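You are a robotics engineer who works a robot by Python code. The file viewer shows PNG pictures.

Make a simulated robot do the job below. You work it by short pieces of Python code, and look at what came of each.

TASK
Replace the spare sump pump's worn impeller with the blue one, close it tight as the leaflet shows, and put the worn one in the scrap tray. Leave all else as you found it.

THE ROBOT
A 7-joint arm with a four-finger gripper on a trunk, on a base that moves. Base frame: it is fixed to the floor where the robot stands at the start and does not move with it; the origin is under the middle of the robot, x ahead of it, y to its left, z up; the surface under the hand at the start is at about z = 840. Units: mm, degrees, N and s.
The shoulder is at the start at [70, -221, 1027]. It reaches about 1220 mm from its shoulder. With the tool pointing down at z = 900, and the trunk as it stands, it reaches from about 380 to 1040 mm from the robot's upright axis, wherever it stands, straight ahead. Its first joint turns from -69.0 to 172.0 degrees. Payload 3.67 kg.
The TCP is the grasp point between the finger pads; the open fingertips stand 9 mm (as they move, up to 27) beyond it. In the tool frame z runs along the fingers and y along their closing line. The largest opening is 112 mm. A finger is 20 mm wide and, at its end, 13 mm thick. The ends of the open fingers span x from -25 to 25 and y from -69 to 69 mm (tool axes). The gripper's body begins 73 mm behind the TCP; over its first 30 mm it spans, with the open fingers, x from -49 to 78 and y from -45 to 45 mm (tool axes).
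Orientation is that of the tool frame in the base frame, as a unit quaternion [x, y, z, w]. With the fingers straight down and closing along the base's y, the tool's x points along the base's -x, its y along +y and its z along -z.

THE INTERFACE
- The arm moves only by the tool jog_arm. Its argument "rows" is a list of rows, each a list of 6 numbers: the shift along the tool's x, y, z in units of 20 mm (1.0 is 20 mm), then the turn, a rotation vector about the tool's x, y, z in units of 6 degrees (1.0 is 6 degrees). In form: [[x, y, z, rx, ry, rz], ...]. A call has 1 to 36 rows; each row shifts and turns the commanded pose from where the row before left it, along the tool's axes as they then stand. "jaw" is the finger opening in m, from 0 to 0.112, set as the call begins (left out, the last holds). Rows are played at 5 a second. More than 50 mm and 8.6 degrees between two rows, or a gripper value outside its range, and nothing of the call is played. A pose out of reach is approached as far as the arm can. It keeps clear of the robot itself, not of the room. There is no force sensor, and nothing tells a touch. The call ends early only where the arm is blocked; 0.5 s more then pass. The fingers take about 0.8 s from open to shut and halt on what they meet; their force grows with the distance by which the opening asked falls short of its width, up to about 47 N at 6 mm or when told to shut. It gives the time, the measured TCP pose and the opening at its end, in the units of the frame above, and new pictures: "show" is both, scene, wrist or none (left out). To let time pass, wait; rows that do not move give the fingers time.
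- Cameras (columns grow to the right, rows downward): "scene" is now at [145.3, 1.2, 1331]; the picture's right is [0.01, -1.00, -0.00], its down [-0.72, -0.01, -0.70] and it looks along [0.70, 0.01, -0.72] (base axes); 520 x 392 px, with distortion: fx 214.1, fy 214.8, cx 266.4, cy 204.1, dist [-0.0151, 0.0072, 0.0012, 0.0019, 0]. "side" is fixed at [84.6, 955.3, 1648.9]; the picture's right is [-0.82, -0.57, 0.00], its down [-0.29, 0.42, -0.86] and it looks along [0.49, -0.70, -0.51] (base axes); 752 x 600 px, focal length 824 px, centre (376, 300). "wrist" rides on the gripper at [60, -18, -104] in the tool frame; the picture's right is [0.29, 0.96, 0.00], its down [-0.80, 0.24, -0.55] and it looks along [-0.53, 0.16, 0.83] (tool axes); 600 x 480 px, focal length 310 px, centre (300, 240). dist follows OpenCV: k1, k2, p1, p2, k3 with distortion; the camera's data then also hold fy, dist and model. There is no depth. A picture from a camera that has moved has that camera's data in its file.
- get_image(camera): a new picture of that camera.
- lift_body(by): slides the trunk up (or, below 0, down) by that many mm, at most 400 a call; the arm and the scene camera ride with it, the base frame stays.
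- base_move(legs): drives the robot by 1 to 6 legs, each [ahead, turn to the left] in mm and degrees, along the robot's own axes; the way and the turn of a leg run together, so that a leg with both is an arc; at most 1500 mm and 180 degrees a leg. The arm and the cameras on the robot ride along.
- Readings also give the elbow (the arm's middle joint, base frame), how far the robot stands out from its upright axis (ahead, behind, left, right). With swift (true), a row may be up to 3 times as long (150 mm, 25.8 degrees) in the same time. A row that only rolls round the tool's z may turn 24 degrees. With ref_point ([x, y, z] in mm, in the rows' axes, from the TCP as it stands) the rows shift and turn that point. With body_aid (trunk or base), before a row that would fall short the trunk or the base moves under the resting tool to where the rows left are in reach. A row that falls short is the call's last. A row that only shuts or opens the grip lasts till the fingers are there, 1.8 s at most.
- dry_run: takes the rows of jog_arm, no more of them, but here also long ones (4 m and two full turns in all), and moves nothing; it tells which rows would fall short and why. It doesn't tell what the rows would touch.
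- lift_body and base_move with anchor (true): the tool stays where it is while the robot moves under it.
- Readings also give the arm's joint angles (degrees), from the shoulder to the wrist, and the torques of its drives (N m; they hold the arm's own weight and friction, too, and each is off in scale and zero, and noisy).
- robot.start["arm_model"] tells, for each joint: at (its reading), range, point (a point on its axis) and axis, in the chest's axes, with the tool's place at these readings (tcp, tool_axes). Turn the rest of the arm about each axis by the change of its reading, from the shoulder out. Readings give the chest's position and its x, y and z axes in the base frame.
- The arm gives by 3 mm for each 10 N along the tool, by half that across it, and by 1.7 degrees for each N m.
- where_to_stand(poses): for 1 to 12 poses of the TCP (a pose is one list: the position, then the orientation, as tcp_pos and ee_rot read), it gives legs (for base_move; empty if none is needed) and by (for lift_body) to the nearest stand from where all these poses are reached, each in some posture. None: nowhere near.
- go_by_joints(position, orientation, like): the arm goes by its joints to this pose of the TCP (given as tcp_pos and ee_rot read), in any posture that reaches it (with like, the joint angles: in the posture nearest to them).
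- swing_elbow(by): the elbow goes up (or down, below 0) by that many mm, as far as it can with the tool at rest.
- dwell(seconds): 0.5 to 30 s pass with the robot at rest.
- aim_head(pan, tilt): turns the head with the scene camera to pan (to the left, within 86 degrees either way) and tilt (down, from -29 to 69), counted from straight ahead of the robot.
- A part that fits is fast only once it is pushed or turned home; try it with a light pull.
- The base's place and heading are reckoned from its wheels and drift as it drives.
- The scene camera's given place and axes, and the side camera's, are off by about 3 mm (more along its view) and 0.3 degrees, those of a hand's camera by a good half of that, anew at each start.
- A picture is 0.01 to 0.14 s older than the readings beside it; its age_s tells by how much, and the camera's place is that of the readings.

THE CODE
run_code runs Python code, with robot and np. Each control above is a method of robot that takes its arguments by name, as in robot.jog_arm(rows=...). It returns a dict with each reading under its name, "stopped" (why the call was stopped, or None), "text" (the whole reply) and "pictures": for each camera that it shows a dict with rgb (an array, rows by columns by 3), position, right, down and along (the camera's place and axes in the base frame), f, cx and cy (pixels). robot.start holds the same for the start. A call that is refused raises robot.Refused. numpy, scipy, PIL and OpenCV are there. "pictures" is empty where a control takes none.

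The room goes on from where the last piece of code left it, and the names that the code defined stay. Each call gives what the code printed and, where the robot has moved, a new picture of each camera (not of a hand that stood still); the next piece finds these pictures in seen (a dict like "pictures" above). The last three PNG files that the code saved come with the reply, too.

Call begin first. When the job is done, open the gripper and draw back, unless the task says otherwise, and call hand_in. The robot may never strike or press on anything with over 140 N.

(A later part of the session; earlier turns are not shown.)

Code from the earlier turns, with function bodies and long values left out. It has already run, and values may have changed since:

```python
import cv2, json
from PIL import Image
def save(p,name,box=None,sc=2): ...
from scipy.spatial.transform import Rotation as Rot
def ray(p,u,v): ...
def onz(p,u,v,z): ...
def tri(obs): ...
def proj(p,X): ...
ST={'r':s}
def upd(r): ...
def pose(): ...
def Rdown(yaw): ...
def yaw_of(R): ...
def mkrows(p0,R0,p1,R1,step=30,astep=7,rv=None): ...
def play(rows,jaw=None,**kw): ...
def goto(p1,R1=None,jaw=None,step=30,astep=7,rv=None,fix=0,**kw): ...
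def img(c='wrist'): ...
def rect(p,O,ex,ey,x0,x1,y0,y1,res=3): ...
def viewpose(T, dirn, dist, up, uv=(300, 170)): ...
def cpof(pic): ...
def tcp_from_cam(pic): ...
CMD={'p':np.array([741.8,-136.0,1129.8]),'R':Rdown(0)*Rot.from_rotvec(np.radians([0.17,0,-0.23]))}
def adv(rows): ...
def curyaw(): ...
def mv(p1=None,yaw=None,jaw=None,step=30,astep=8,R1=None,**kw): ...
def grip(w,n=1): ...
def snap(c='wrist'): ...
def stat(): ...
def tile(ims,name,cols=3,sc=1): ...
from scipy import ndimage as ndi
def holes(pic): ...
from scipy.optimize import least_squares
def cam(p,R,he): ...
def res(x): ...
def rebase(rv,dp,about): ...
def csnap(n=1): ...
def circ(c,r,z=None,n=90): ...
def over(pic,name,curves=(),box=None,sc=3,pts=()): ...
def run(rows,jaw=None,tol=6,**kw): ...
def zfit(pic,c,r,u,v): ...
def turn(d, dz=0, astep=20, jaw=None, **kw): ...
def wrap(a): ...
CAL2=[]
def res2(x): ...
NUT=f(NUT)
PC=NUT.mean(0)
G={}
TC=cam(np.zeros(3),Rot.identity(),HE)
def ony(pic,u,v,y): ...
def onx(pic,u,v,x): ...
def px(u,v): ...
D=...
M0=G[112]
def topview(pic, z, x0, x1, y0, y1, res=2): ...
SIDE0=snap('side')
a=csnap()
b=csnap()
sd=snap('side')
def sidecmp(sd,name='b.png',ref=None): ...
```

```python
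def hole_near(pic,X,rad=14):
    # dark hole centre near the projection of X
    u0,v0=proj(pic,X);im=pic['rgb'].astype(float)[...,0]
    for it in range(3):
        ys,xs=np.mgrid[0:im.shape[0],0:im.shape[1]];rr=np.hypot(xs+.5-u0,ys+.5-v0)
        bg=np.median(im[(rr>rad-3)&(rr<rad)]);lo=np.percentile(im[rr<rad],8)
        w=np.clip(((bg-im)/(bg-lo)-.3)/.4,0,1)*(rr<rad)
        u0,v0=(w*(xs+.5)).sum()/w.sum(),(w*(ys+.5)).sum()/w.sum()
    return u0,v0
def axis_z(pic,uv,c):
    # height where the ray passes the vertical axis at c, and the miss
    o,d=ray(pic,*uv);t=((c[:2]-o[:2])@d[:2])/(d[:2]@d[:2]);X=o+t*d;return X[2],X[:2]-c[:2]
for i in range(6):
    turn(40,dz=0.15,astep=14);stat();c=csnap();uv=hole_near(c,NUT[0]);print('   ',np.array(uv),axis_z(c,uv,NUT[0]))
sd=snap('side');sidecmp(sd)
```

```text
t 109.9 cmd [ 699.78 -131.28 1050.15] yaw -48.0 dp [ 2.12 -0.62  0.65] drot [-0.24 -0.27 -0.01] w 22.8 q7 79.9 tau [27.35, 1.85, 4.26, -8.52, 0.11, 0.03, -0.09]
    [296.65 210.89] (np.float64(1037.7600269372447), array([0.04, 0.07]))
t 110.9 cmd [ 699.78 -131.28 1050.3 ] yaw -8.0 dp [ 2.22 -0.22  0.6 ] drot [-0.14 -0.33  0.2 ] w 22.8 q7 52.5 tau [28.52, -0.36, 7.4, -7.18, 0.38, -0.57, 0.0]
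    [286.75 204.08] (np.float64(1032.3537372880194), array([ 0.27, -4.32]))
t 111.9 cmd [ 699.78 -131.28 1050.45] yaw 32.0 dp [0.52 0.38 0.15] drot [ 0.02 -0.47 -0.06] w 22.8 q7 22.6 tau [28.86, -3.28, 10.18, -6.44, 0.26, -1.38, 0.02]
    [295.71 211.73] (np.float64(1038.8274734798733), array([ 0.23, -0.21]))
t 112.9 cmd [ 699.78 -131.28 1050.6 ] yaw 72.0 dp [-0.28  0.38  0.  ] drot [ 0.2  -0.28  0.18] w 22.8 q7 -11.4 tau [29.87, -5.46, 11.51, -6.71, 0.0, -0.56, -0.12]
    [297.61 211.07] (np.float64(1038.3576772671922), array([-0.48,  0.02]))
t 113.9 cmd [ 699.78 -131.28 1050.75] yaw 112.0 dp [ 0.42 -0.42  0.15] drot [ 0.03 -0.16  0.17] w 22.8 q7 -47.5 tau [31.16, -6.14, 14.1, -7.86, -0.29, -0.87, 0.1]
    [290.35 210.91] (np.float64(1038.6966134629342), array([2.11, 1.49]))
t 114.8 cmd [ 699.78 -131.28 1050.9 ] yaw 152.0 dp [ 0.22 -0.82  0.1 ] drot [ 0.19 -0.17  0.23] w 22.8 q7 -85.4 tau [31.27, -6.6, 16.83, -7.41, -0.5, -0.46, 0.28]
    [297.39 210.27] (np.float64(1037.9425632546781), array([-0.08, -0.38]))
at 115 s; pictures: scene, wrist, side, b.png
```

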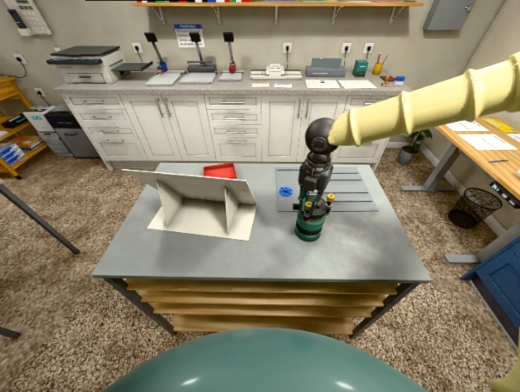

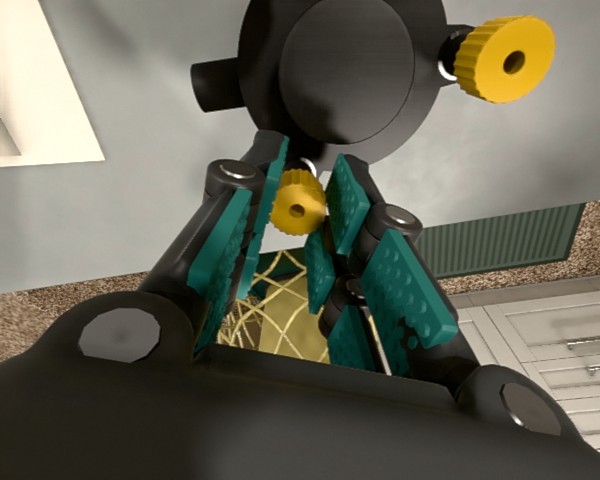

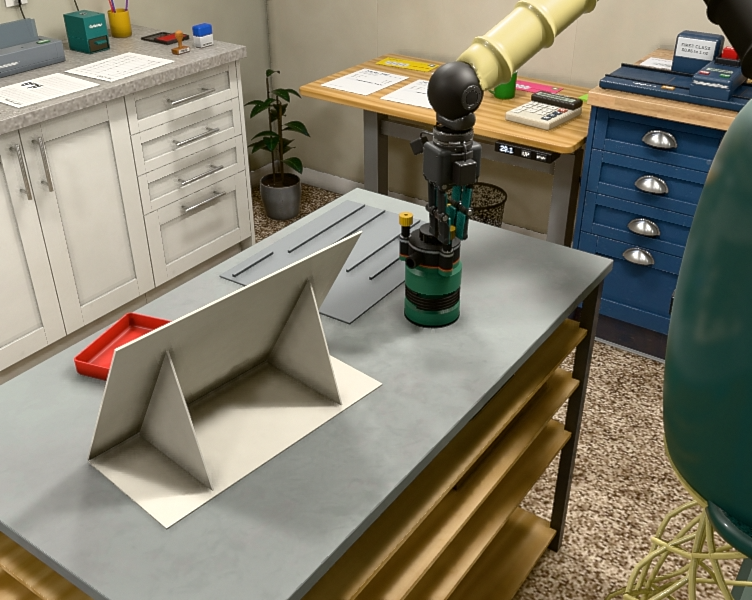

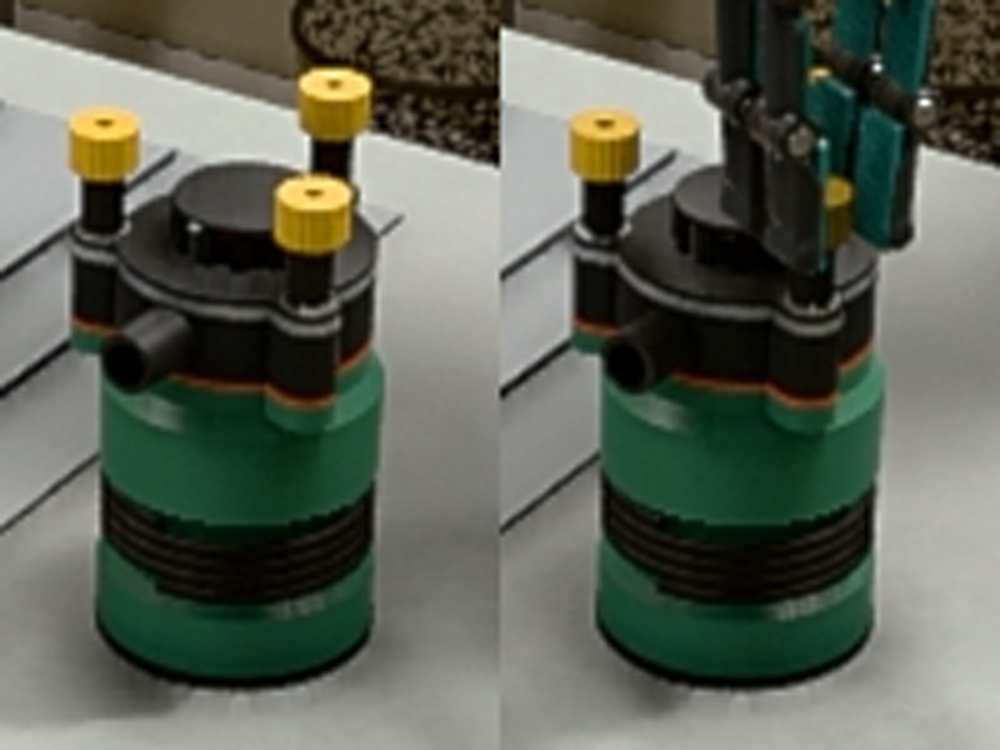

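```python
def survey(yaws=(120,0,-120),z=1090,w=70):
    pics=[]
    mv([CMD['p'][0],CMD['p'][1],max(z,CMD['p'][2])]);mv([PC[0],PC[1],z],jaw=w)
    for yw in yaws:
        turn(yw-curyaw());grip(w,1);pics.append(csnap())
    out=[]
    for j in range(3):
        obs=[]
        for c in pics:
            pr=proj(c,NUT[j]);hs=[h for h in holes(c) if np.hypot(h[0]-pr[0],h[1]-pr[1])<14]
            if hs: obs.append((c,hs[0][0],hs[0][1]))
        if len(obs)>1:
            X,e=tri(obs);out.append(X);print(j,len(obs),X-NUT[j],e)
        else: out.append(None)
    return out,pics
grip(36,1)
o,pics=survey(w=100);stat()
```

```text
0 3 [-0.09 -0.07  0.02] [0.42 0.43 0.42]
1 3 [ 0.34  0.28 -0.94] [0.56 0.48 0.59]
2 3 [-0.19  0.24 -0.84] [0.55 0.66 0.59]
t 124.2 cmd [ 742.21 -159.91 1090.  ] yaw -120.0 dp [ 1.29 -0.49  2.1 ] drot [0.26 0.02 0.26] w 100.1 q7 120.9 tau [27.35, 7.64, -0.19, -9.91, 0.24, -0.39, 0.05]
at 124 s; pictures: scene, wrist, side
```

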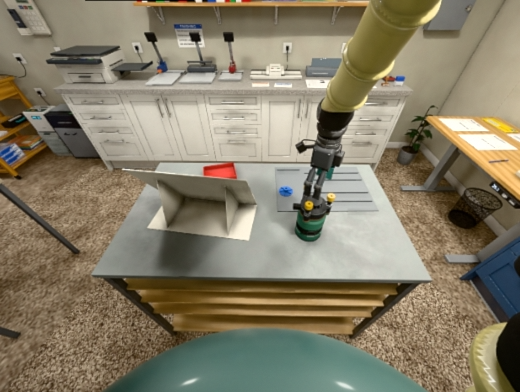

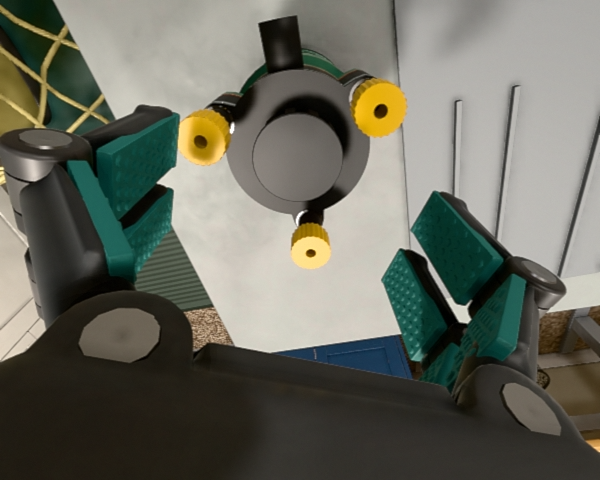

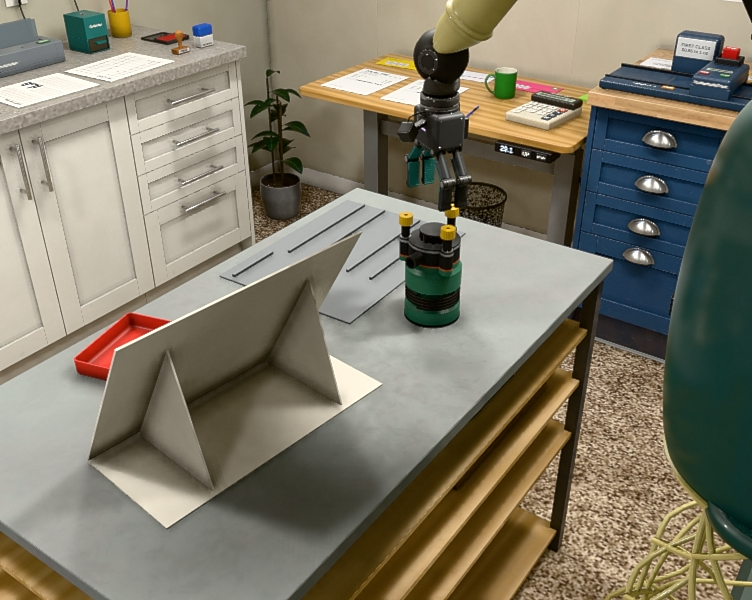

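```python
AM=robot.start['arm_model']
def fk(r):
    q=np.array(r['joint angles'])-np.array(AM['at']);Rm=np.eye(3);t=np.zeros(3);P=[];A=[];Rs=[]
    for i in range(7):
        p=Rm@np.array(AM['point'][i])+t;a=Rm@np.array(AM['axis'][i]);a/=np.linalg.norm(a)
        Q=Rot.from_rotvec(a*np.radians(q[i])).as_matrix();Rm=Q@Rm;t=Q@(t-p)+p;P.append(p);A.append(a);Rs.append(Rm)
    return np.array(P),np.array(A),Rm@np.array(AM['tcp'])+t,Rs
def jac(r):
    P,A,x,_=fk(r);return np.vstack([np.cross(A,(x-P)/1000).T,A.T])
SIG=np.array([.6,.6,.6,.5,.1,.12,.07])
def dF(r0,r1):
    # force (N) and z torque that the tool exerts, r1 against r0
    J=jac(r1);dt=np.array(r1['joint torques'])-np.array(r0['joint torques'])
    Aa=np.vstack([J.T/SIG[:,None],np.diag([1/50,1/50,1/50,1/.3,1/.3,1/1])])
    return np.linalg.lstsq(Aa,np.r_[dt/SIG,np.zeros(6)],rcond=None)[0]
def rest(n=3):
    rs=[run([[0]*6]) for i in range(n)];r=dict(rs[-1]);r['joint torques']=np.mean([x['joint torques'] for x in rs],0);return r
def pulltest(d=2.5):
    r0=rest(2);mv(CMD['p']+[0,0,d]);r1=rest(2)
    return dF(r0,r1),r1['tcp_pos'][2]-r0['tcp_pos'][2]
print('free air',pulltest());print('free air',pulltest())
CMD['p'][2]+=0.8
TURNED={0:272,1:0,2:0}
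def stroke(j,y0=-135,y1=165,test=True,pitch=1.0):
    z=1050+TURNED[j]/360*pitch
    grip(36,1)
    if abs(curyaw()-y0)>1:
        d=y0-curyaw()
        turn(d,astep=23)
    mv([NUT[j,0],NUT[j,1],z],step=10);grip(36,1)
    grip(0,2);w=ST['r']['gripper_width']
    turn(y1-y0,dz=(y1-y0)/360*pitch,astep=15);TURNED[j]+=y1-y0
    r=ST['r'];dp=np.array(r['tcp_pos'])-CMD['p']
    F,dz=pulltest()
    print('nut',j,'turned',TURNED[j],'w',w,r['gripper_width'],'dp',dp,'pull F',F[:3],'dz %.1f'%dz)
    return F[2]
grip(36,1);mv([NUT[0,0],NUT[0,1],1090])
F=stroke(0)
```

```text
free air (array([-0.36, -0.55, -0.27, -0.04, -0.17, -0.06]), 2.400000000000091)
free air (array([ 0.96,  0.48,  0.77, -0.19,  0.15, -0.02]), 3.2999999999999545)
nut 0 turned 572 w 22.0 21.4 dp [-0.08  0.08  0.51] pull F [ 0.93 -0.97  6.55] dz 0.0
at 139 s; pictures: scene, wrist, side
```

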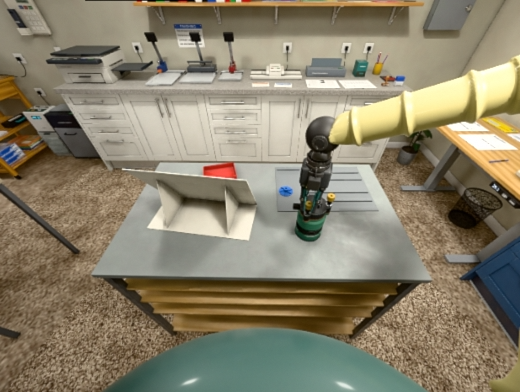

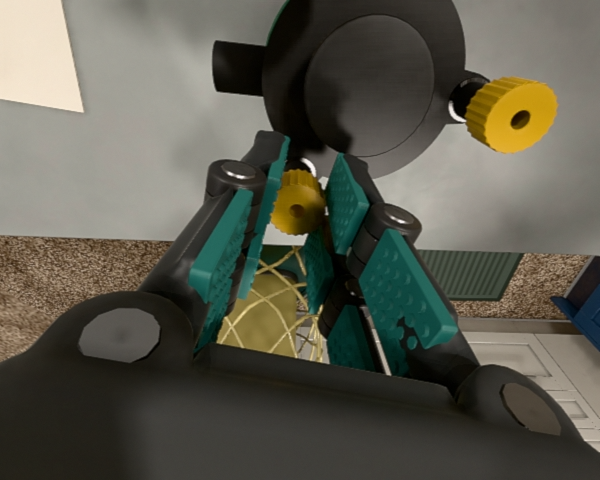

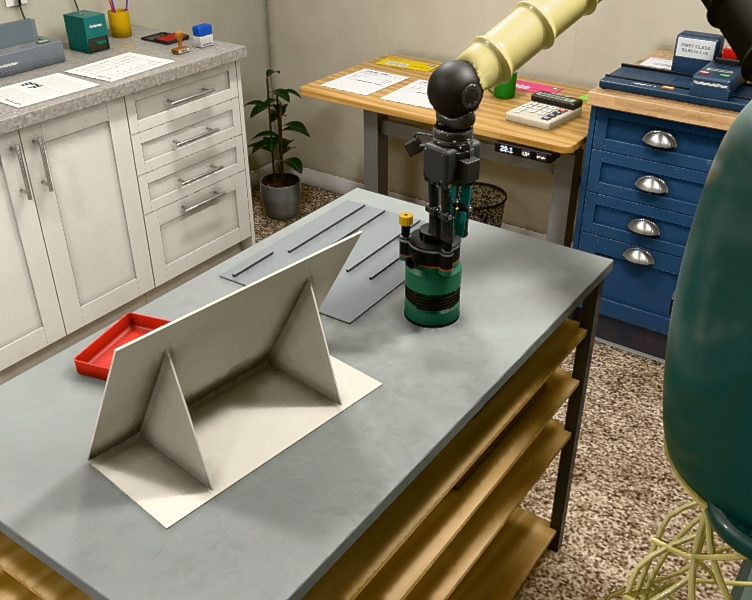

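```python
def unscrew(j,nmax,first=False):
    for i in range(nmax):
        if not(first and i==0): mv(CMD['p']-[0,0,2.5])
        F=stroke(j)
        if F<3.0: return True
    return False
print(unscrew(0,4));sidecmp(snap('side'))
```

```text
nut 0 turned 872 w 21.9 21.8 dp [ 0.32 -1.12 -0.82] pull F [ 0.15 -1.5   6.08] dz 0.0
nut 0 turned 1172 w 22.2 22.2 dp [ 1.32 -0.22 -1.06] pull F [0.7  0.29 3.44] dz 0.0
nut 0 turned 1472 w 22.1 21.6 dp [ 0.52 -0.42 -2.39] pull F [-0.28  2.34  0.51] dz 2.5
True
at 178 s; pictures: scene, wrist, side, b.png
```

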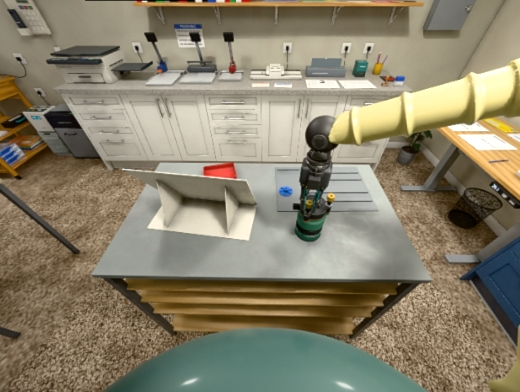

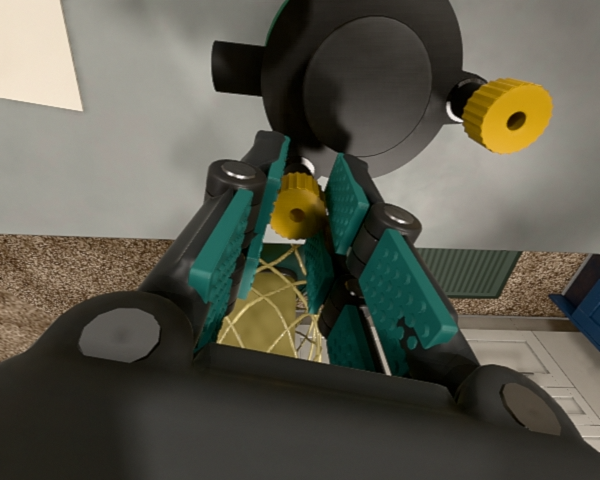

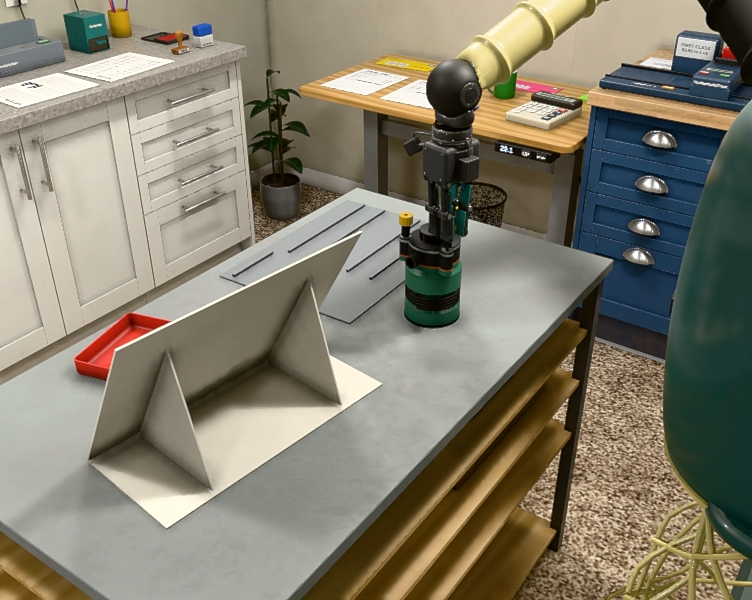

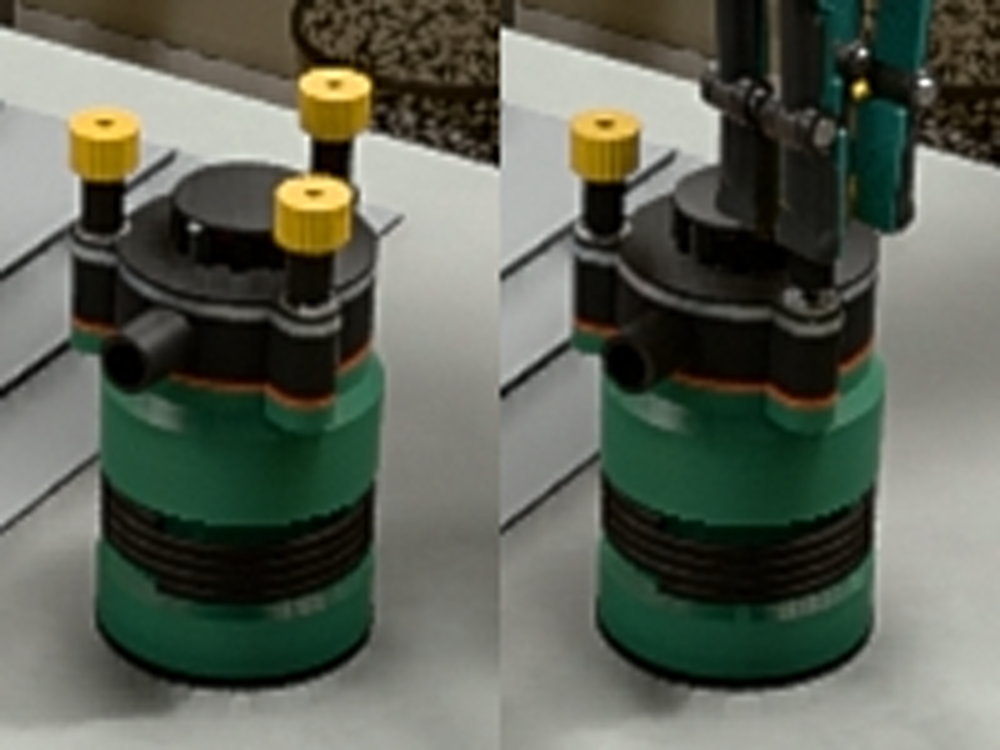

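```python
for d in [2.5,3,4,8]:
    print(pulltest(d));stat()
mv(CMD['p']+[0,0,15]);grip(0,1);a=csnap();stat();sd=snap('side');sidecmp(sd)
save(a,'a.png',(180,40,420,300),4)
```

```text
(array([-2.63,  2.16,  0.15,  0.14,  0.02, -0.06]), 1.7000000000000455)
t 179.9 cmd [ 699.78 -131.28 1059.09] yaw 165.0 dp [ 1.82 -1.82 -3.29] drot [-0.11  0.01 -0.06] w 21.6 q7 -97.6 tau [30.53, -7.77, 15.4, -4.79, 0.25, -0.35, 0.02]
(array([ 0.23, -0.1 , -1.11, -0.02,  0.03,  0.04]), 3.199999999999818)
t 181.6 cmd [ 699.78 -131.28 1062.09] yaw 165.0 dp [ 0.62 -0.52 -2.99] drot [-0.1   0.13 -0.06] w 21.6 q7 -97.8 tau [29.68, -7.71, 15.5, -4.73, 0.25, -0.35, -0.06]
(array([ 0.04,  1.04,  0.2 , -0.1 ,  0.04, -0.03]), 4.400000000000091)
t 183.4 cmd [ 699.78 -131.28 1066.09] yaw 165.0 dp [ 1.92 -1.82 -2.69] drot [-0.1   0.13 -0.06] w 21.6 q7 -98.0 tau [29.72, -7.73, 15.99, -5.15, 0.19, -0.3, -0.04]
(array([ 0.59,  0.35,  0.23, -0.01,  0.2 , -0.01]), 7.899999999999864)
t 185.4 cmd [ 699.78 -131.28 1074.09] yaw 165.0 dp [ 1.02 -1.92 -2.79] drot [-0.1   0.13 -0.06] w 21.6 q7 -98.4 tau [30.32, -7.58, 15.13, -5.55, 0.09, -0.17, -0.02]
t 186.4 cmd [ 699.78 -131.28 1089.09] yaw 165.0 dp [ 0.12 -1.02 -3.59] drot [-0.11  0.01 -0.06] w 21.6 q7 -98.8 tau [29.87, -7.5, 15.46, -5.55, 0.15, -0.16, 0.03]
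at 186 s; pictures: scene, wrist, side, b.png, a.png
```

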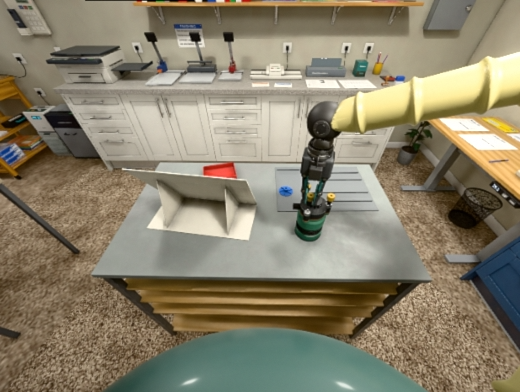

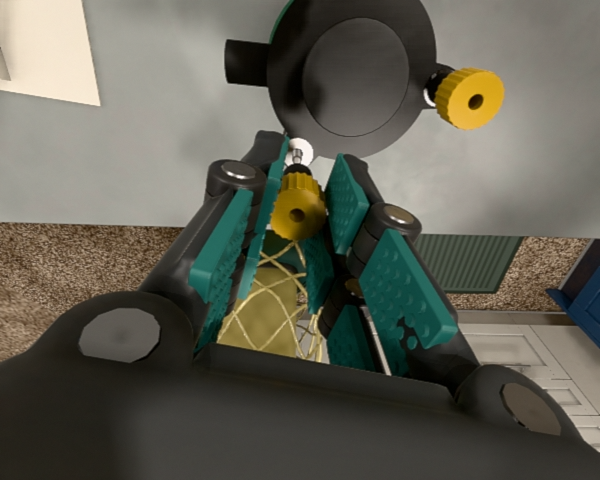

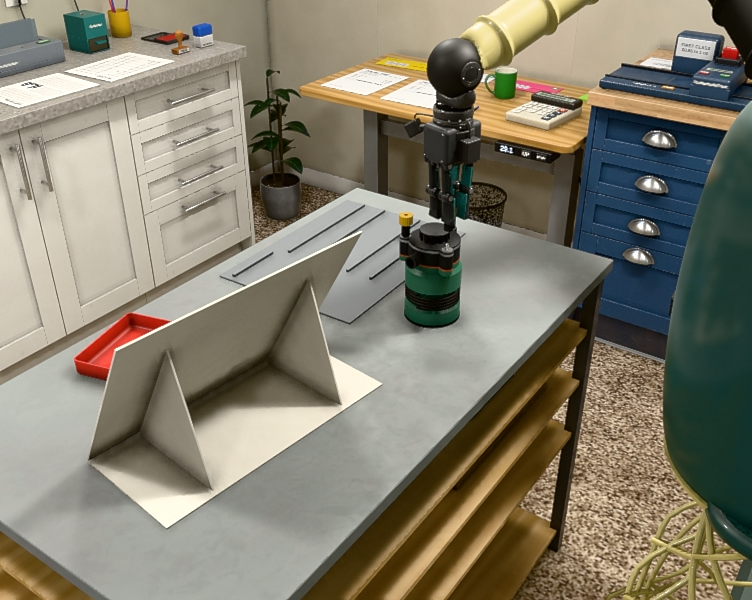

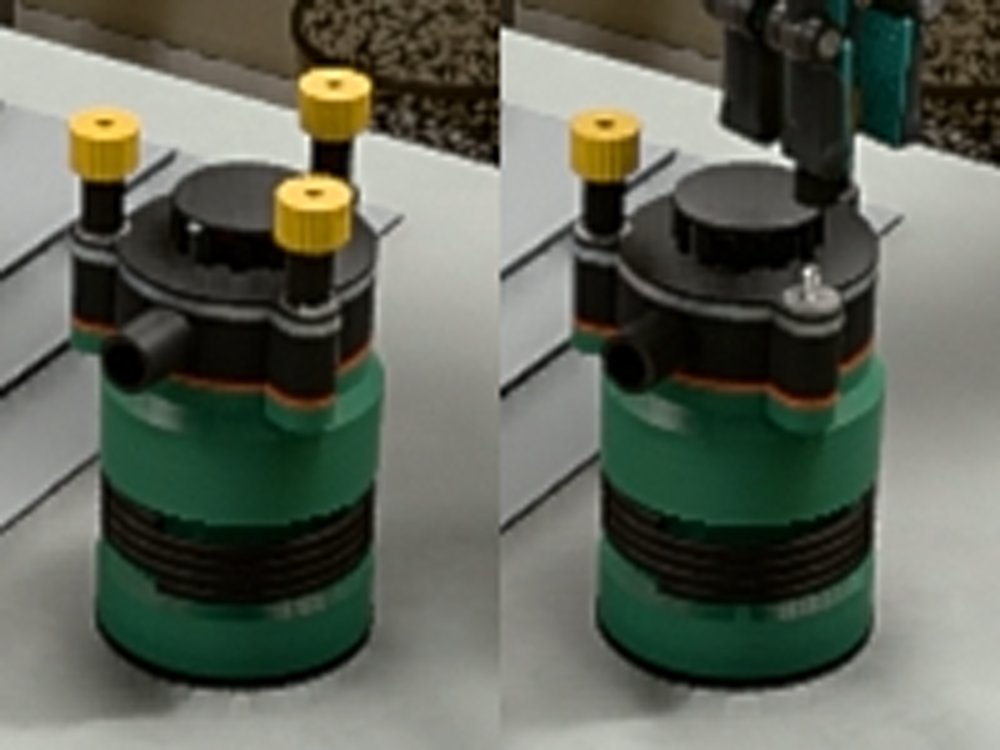

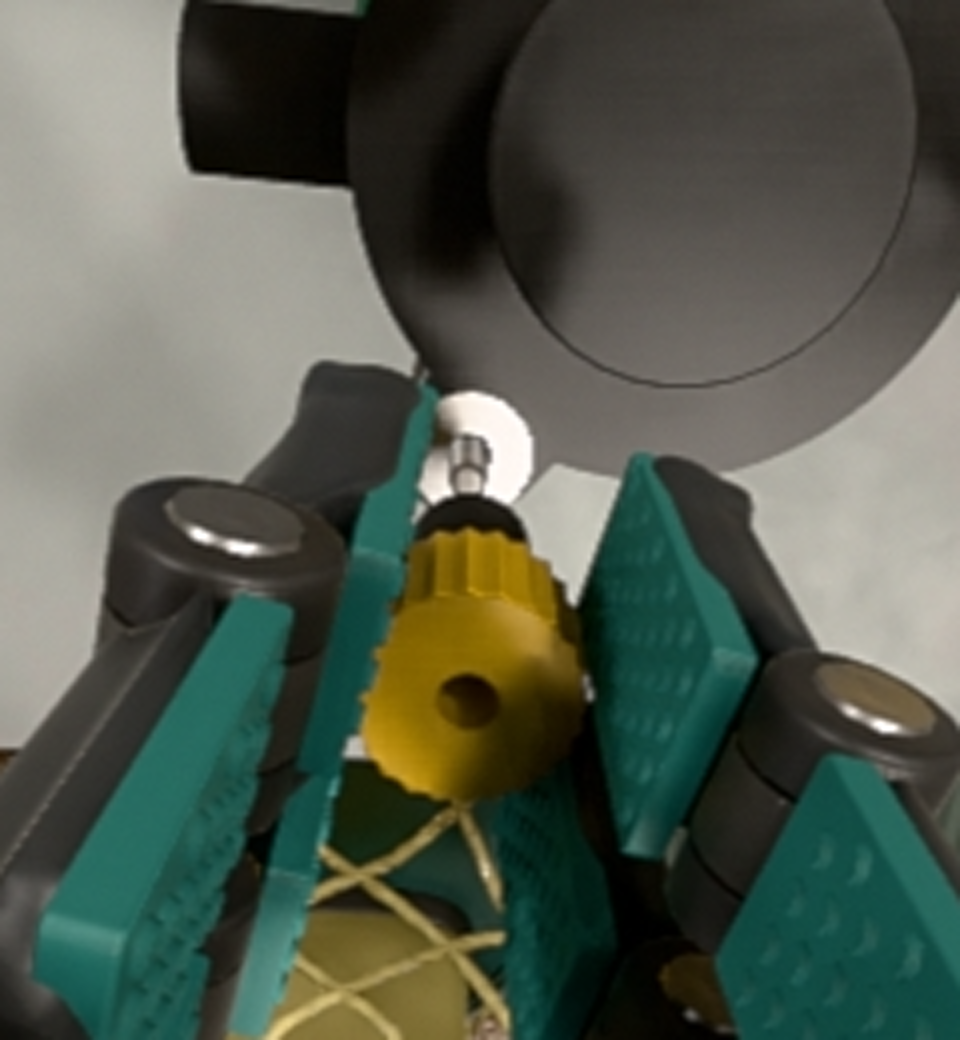

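```python
NUT=NUT+[0.8,-0.2,0.3];PC=NUT.mean(0)
def sync(n=5,d=3.0,show=True):
    ds=[];rs=[]
    for i in range(n):
        mv(CMD['p']+[0,0,d]);pic=snap()
        pc,Rc=tcp_from_cam(pic)
        ds+=[pic['tcp']-CMD['p'],pc-CMD['p']];rs+=[(pic['R']*CMD['R'].inv()).as_rotvec(),(Rc*CMD['R'].inv()).as_rotvec()]
    m=np.mean(ds,0);mr=np.mean(rs,0)
    if show: print('sync',m,'sd',np.std(ds,0),'rot',np.degrees(mr))
    CMD['p']=CMD['p']+m;CMD['R']=Rot.from_rotvec(mr)*CMD['R']
def inhand(pic,guess_z=10):
    t=dict(TC,rgb=pic['rgb']);uv=hole_near(t,[0,0,guess_z],rad=12);z,miss=axis_z(t,uv,np.zeros(3));return z,miss,uv
def lower(zmin,step=1.0,fmax=3.0,verbose=True):
    r0=rest(2)
    while CMD['p'][2]>zmin+1e-3:
        mv(CMD['p']-[0,0,min(step,CMD['p'][2]-zmin)]);r=rest(1);F=dF(r0,r)
        if verbose: print('  z %.1f meas %.1f F'%(CMD['p'][2],r['tcp_pos'][2]),F[:3])
        if F[2]<-fmax: return True
    return False
sync()
print(inhand(csnap()))
mv([790,-90,1120]);turn(-curyaw());mv([875,-80,1050],0);mv([875,-80,915]);sync(3,-3)
a=csnap();print(inhand(a));stat()
```

```text
sync [ 1.02 -0.45 -3.27] sd [0.57 0.8  0.7 ] rot [-0.14  0.08 -0.11]
(np.float64(6.09881280898648), array([0.82, 2.53]), (np.float64(302.8467232361508), np.float64(218.08943454030575)))
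sync [0.14 1.92 0.89] sd [0.49 0.63 0.3 ] rot [-0.09 -0.15  0.08]
(np.float64(8.670056420555241), array([0.05, 0.17]), (np.float64(296.8060796645702), np.float64(215.14739416675857)))
t 197.3 cmd [875.14 -78.08 906.89] yaw 0.1 dp [ 0.16 -0.12 -0.39] drot [-0.03  0.03  0.04] w 21.6 q7 36.9 tau [38.72, 4.4, 7.28, -7.9, 0.11, -0.26, 0.04]
at 197 s; pictures: scene, wrist, side
```

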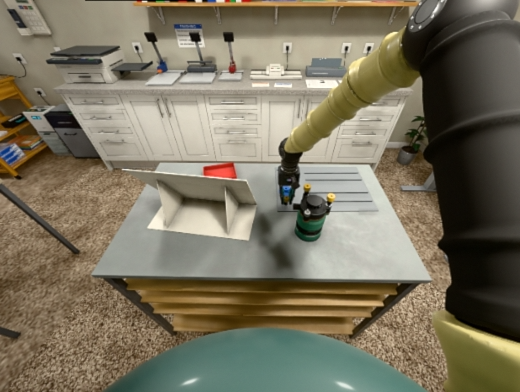

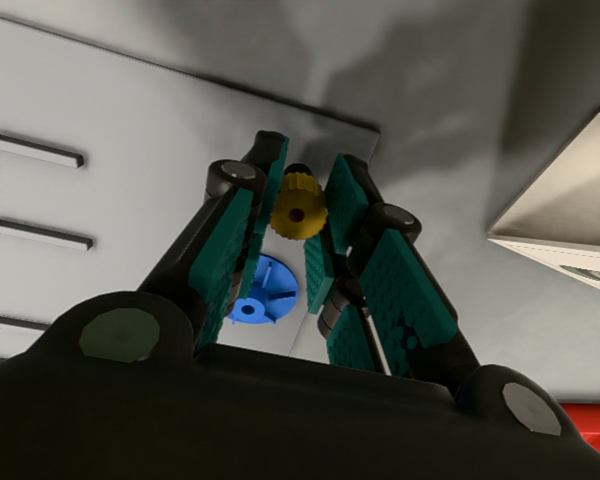

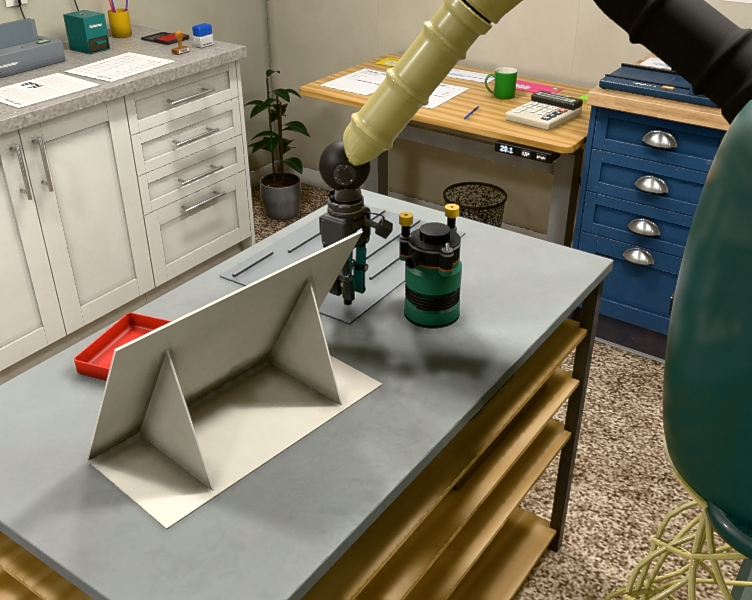

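```python
mv(CMD['p']*[1,1,0]+[0,0,897])
print(lower(884))
```

```text
z 896.0 meas 896.0 F [ 1.37 -0.43 -1.12]
  z 895.0 meas 895.1 F [-0.12  0.8  -0.24]
  z 894.0 meas 895.0 F [-0.42 -0.27 -2.02]
  z 893.0 meas 894.9 F [ 0.65 -0.58 -4.96]
True
at 202 s; pictures: scene, wrist, side
```

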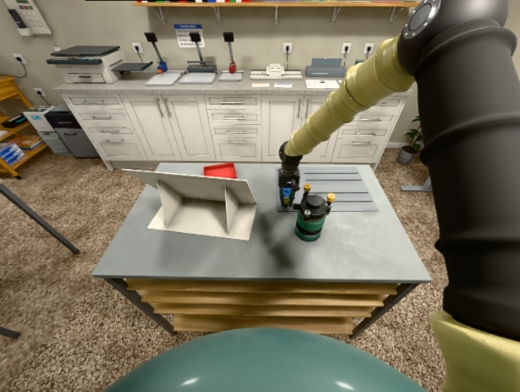

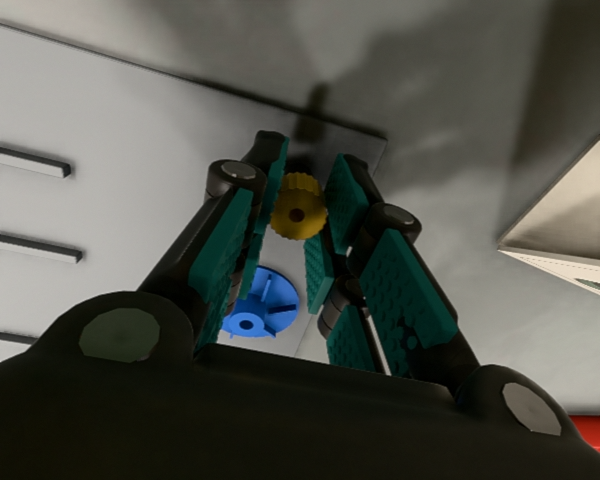

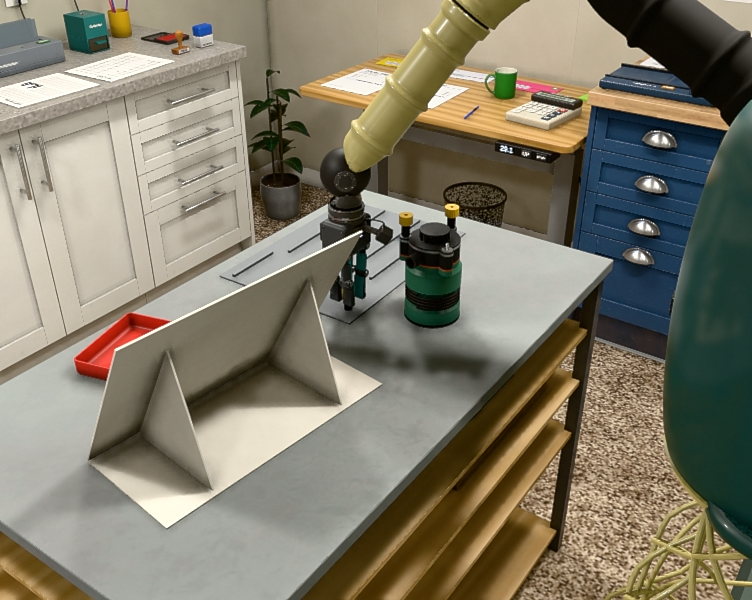

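```python
mv(CMD['p']+[0,0,1.5]);grip(24,2);grip(38,2)
PARK={0:CMD['p'].copy()}
mv(CMD['p']+[0,0,30],step=10);grip(38,1);a=csnap();stat()
mv(CMD['p']+[0,0,60]);grip(60,1);b=csnap()
for c in (a,b):
    uv=hole_near(c,PARK[0]*[1,1,0]+[0,0,886],10);print(onz(c,*uv,886.3))
tile([over(x,None,[circ(PARK[0],12.5,886.3)],box=(180,60,420,300),sc=3) for x in (a,b)],'a.png',2)
mv(CMD['p']*[1,1,0]+[0,0,1090])
```

```text
t 205.1 cmd [875.14 -78.08 924.5 ] yaw 0.1 dp [ 0.96 -1.72  0.9 ] drot [-0.03  0.15  0.04] w 37.3 q7 36.8 tau [38.86, 5.35, 7.36, -9.13, 0.19, -0.44, -0.06]
[874.31 -79.1  886.3 ]
[875.06 -78.99 886.3 ]
at 208 s; pictures: scene, wrist, side, a.png
```

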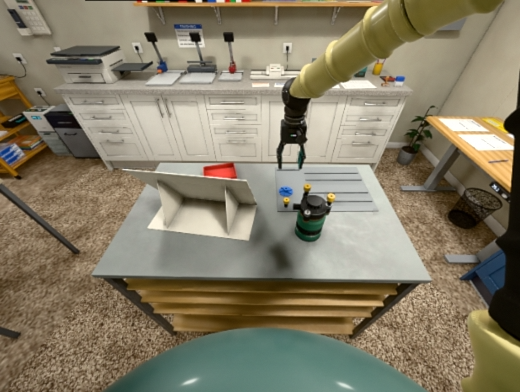

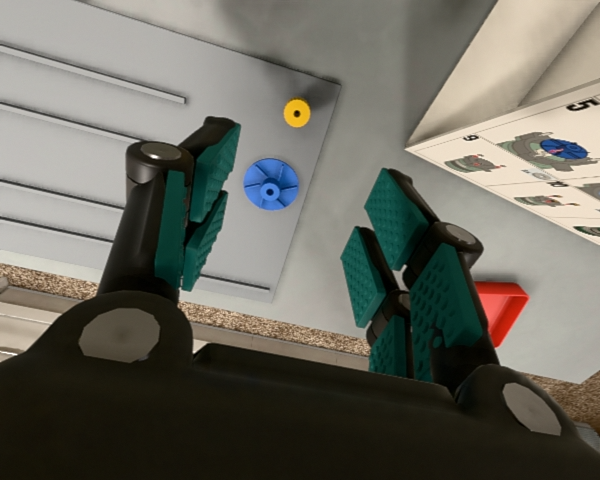

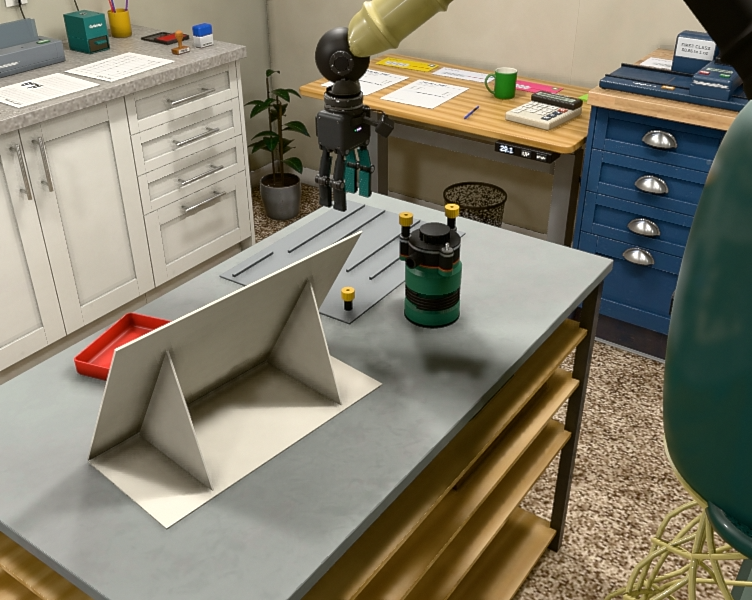

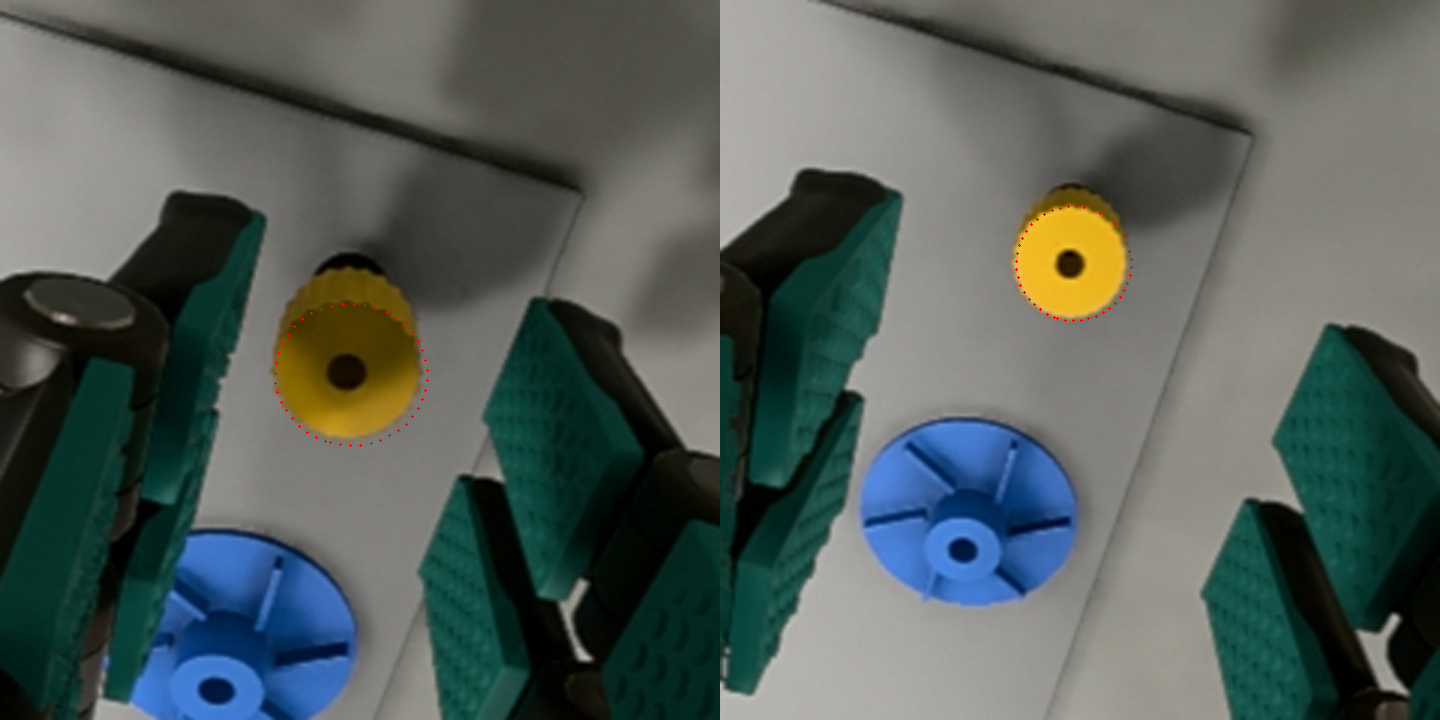

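```python
def hole_near(pic,X,rad=12,ch=0,k=23):
    u0,v0=proj(pic,X);im=cv2.GaussianBlur(pic['rgb'][...,ch].astype(np.float32),(0,0),0.6)
    bg=cv2.morphologyEx(im,cv2.MORPH_CLOSE,cv2.getStructuringElement(cv2.MORPH_ELLIPSE,(k,k)))
    ratio=im/np.maximum(bg,1);ys,xs=np.mgrid[0:im.shape[0],0:im.shape[1]];rr=np.hypot(xs+.5-u0,ys+.5-v0)
    lo=np.percentile(ratio[rr<rad],10);th=1-(1-lo)*0.45
    lab,n=ndi.label(ratio<th);best=None
    for i in np.unique(lab[(rr<rad)&(lab>0)]):
        m=lab==i;a=m.sum()
        if a<15 or a>420: continue
        d=np.hypot(xs[m].mean()+.5-u0,ys[m].mean()+.5-v0)
        if best is None or d<best[0]: best=(d,m)
    if best is None: return None
    reg=ndi.binary_dilation(best[1],iterations=1);w=np.clip(((1-ratio)/(1-lo)-.3)/.3,0,1)*reg
    return (w*(xs+.5)).sum()/w.sum(),(w*(ys+.5)).sum()/w.sum()
def centre(X,maxc=3.0,**kw):
    # look at the hole at X (known height), shift my frame so that it matches
    c=csnap();uv=hole_near(c,X,**kw)
    if uv is None: print('  no hole seen');return None
    e=(onz(c,*uv,X[2])-X)*[1,1,0]
    if np.linalg.norm(e)>maxc: print('  big offset',e);return None
    return e
def stroke(j,y0=-135,y1=165,test=True,pitch=1.0):
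    top=NUT[j]+[0,0,TURNED[j]/360*pitch];z=top[2]+11.3
    grip(36,1)
    if abs(curyaw()-y0)>1: turn(y0-curyaw(),astep=23)
    mv([top[0],top[1],z],step=10);grip(36,1)
    e=centre(top)
    if e is not None and np.linalg.norm(e)>0.6:
        CMD['p']=CMD['p']-e*0.7;mv([top[0],top[1],z])
    grip(0,2);w=ST['r']['gripper_width']
    turn(y1-y0,dz=(y1-y0)/360*pitch,astep=15);TURNED[j]+=y1-y0
    r=ST['r'];dp=np.array(r['tcp_pos'])-CMD['p']
    F,dz=pulltest() if test else (np.ones(3)*99,0)
    print('nut',j,'turned',TURNED[j],'e',e,'w',w,r['gripper_width'],'dp',dp,'pull F',F[:3],'dz %.1f'%dz)
    free=F[2]<3 and dz>1.0
    if test and not free: mv(CMD['p']-[0,0,2.5])
    return free
PARK[0]=np.array([874.8,-79.0,886.3])
mv([PC[0],PC[1],1090],0,jaw=100);sync(4,2)
o,pics=survey((60,-60,-135),z=1090,w=100)
grip(36,1);mv([NUT[1,0],NUT[1,1],1090])
print(stroke(1,test=False));sidecmp(snap('side'))
```

```text
sync [ 0.29 -2.33 -0.9 ] sd [1.07 1.01 0.52] rot [ 0.02 -0.09  0.07]
1 3 [-0.08 -0.12 -0.02] [0.54 0.71 1.08]
2 3 [-1.03 -0.22  0.26] [0.39 0.98 1.33]
nut 1 turned 300 e [0.59 0.2  0.  ] w 22.0 22.0 dp [-0.36  0.56  0.83] pull F [99. 99. 99.] dz 0.0
False
at 227 s; pictures: scene, wrist, side, b.png
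```

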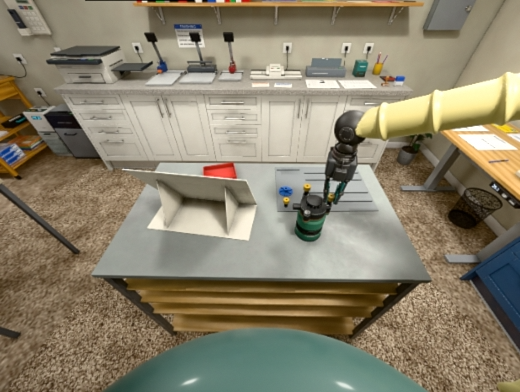

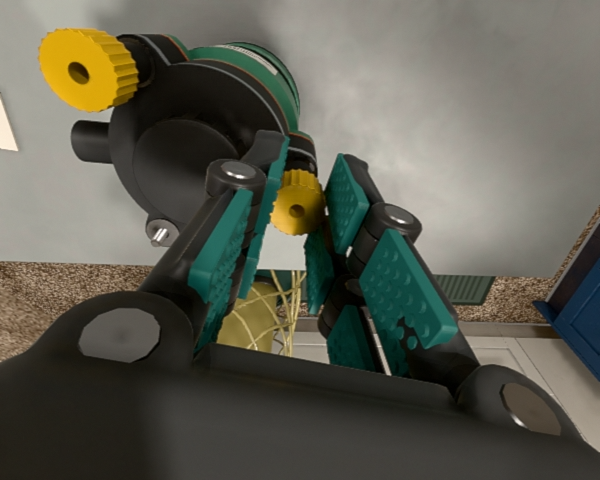

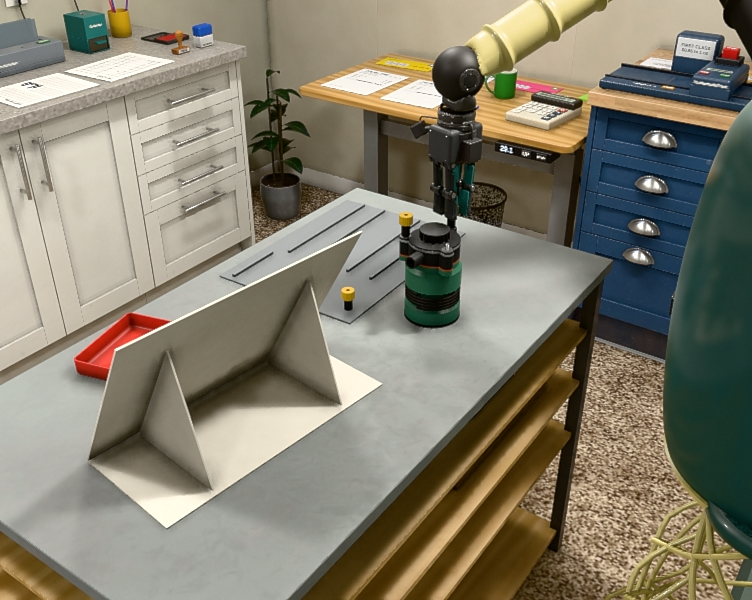

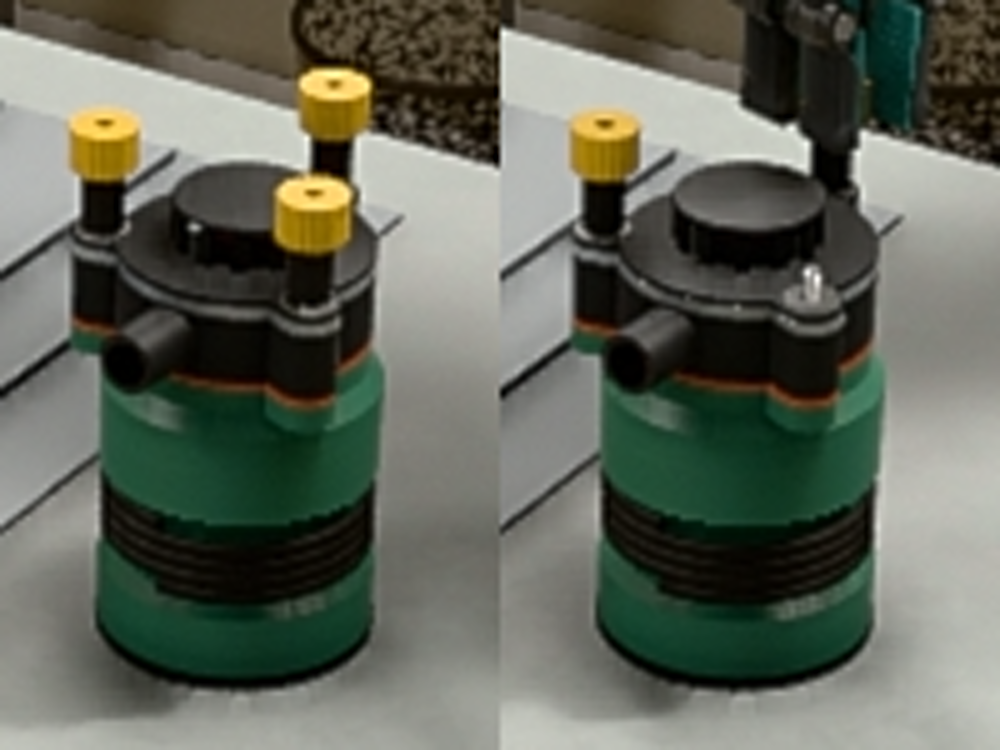

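```python
stroke(1,test=False);stroke(1,test=False)
for i in range(3):
    fr=stroke(1)
    if fr: break
print(fr)
if fr:
    for d in [3,4]: print(pulltest(d))
sidecmp(snap('side'))
```

```text
nut 1 turned 600 e [-0.34 -0.16  0.  ] w 22.1 22.1 dp [-1.36 -0.34 -1.1 ] pull F [99. 99. 99.] dz 0.0
nut 1 turned 900 e [-0.89 -0.88  0.  ] w 21.7 21.7 dp [ 1.04  0.16 -1.23] pull F [99. 99. 99.] dz 0.0
nut 1 turned 1200 e [ 0.78 -0.32  0.  ] w 21.8 21.8 dp [ 0.74 -0.04 -1.57] pull F [ 1.12 -2.09  5.65] dz 0.0
nut 1 turned 1500 e [-1.08 -1.28  0.  ] w 22.1 22.1 dp [-0.06 -0.24 -1.7 ] pull F [ 0.36 -3.02  3.71] dz 0.3
clock: 284.1
tcp_pos: [737.0, -211.9, 1051.7]
ee_rot: [0.992, -0.13, 0.001, -0.003]
gripper_width: 24.0
joint angles: [131.7, 43.8, 43.9, 117.3, -69.5, -64.8, -108.2]
joint torques: [30.93, -9.69, 15.04, -6.57, -0.74, -1.72, -0.04]
elbow: [450.3, -563.1, 1466.7]
joints allow a turn about the tool's z of: [360.0, -60.0]
trunk travel left (down, up): [-673.0, 167.0]
robot x, y, heading: [70.2, -1.3, -0.5]
stands out: [754.0, 280.0, 300.0, 659.0]
chest position: [86.2, 1.5, 1227.5]
chest axes: [[0.9999, -0.0037, -0.0107], [0.0037, 1.0, 0.0], [0.0107, 0.0, 0.9999]]
head pan, tilt: [0.8, 45.3]
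cmd was [ 739.36 -211.26 1057.73] 164.99999999999991
Traceback (most recent call last):
  File "code32", line 34, in stroke
    F,dz=pulltest() if test else (np.ones(3)*99,0)
         ~~~~~~~~^^
  File "code26", line 20, in pulltest
    r0=rest(2);mv(CMD['p']+[0,0,d]);r1=rest(2)
               ~~^^^^^^^^^^^^^^^^^^
  File "code11", line 25, in mv
    return run(mkrows(CMD['p'],CMD['R'],p1,R1,step,astep,rv),jaw,**kw)
  File "code15", line 13, in run
    print(r['text']); print('cmd was',CMD['p'],curyaw()); raise RuntimeError('stopped')
                                                          ^^^^^^^^^^^^^^^^^^^^^^^^^^^^^
RuntimeError: stopped
at 284 s; pictures: scene, wrist, side
```

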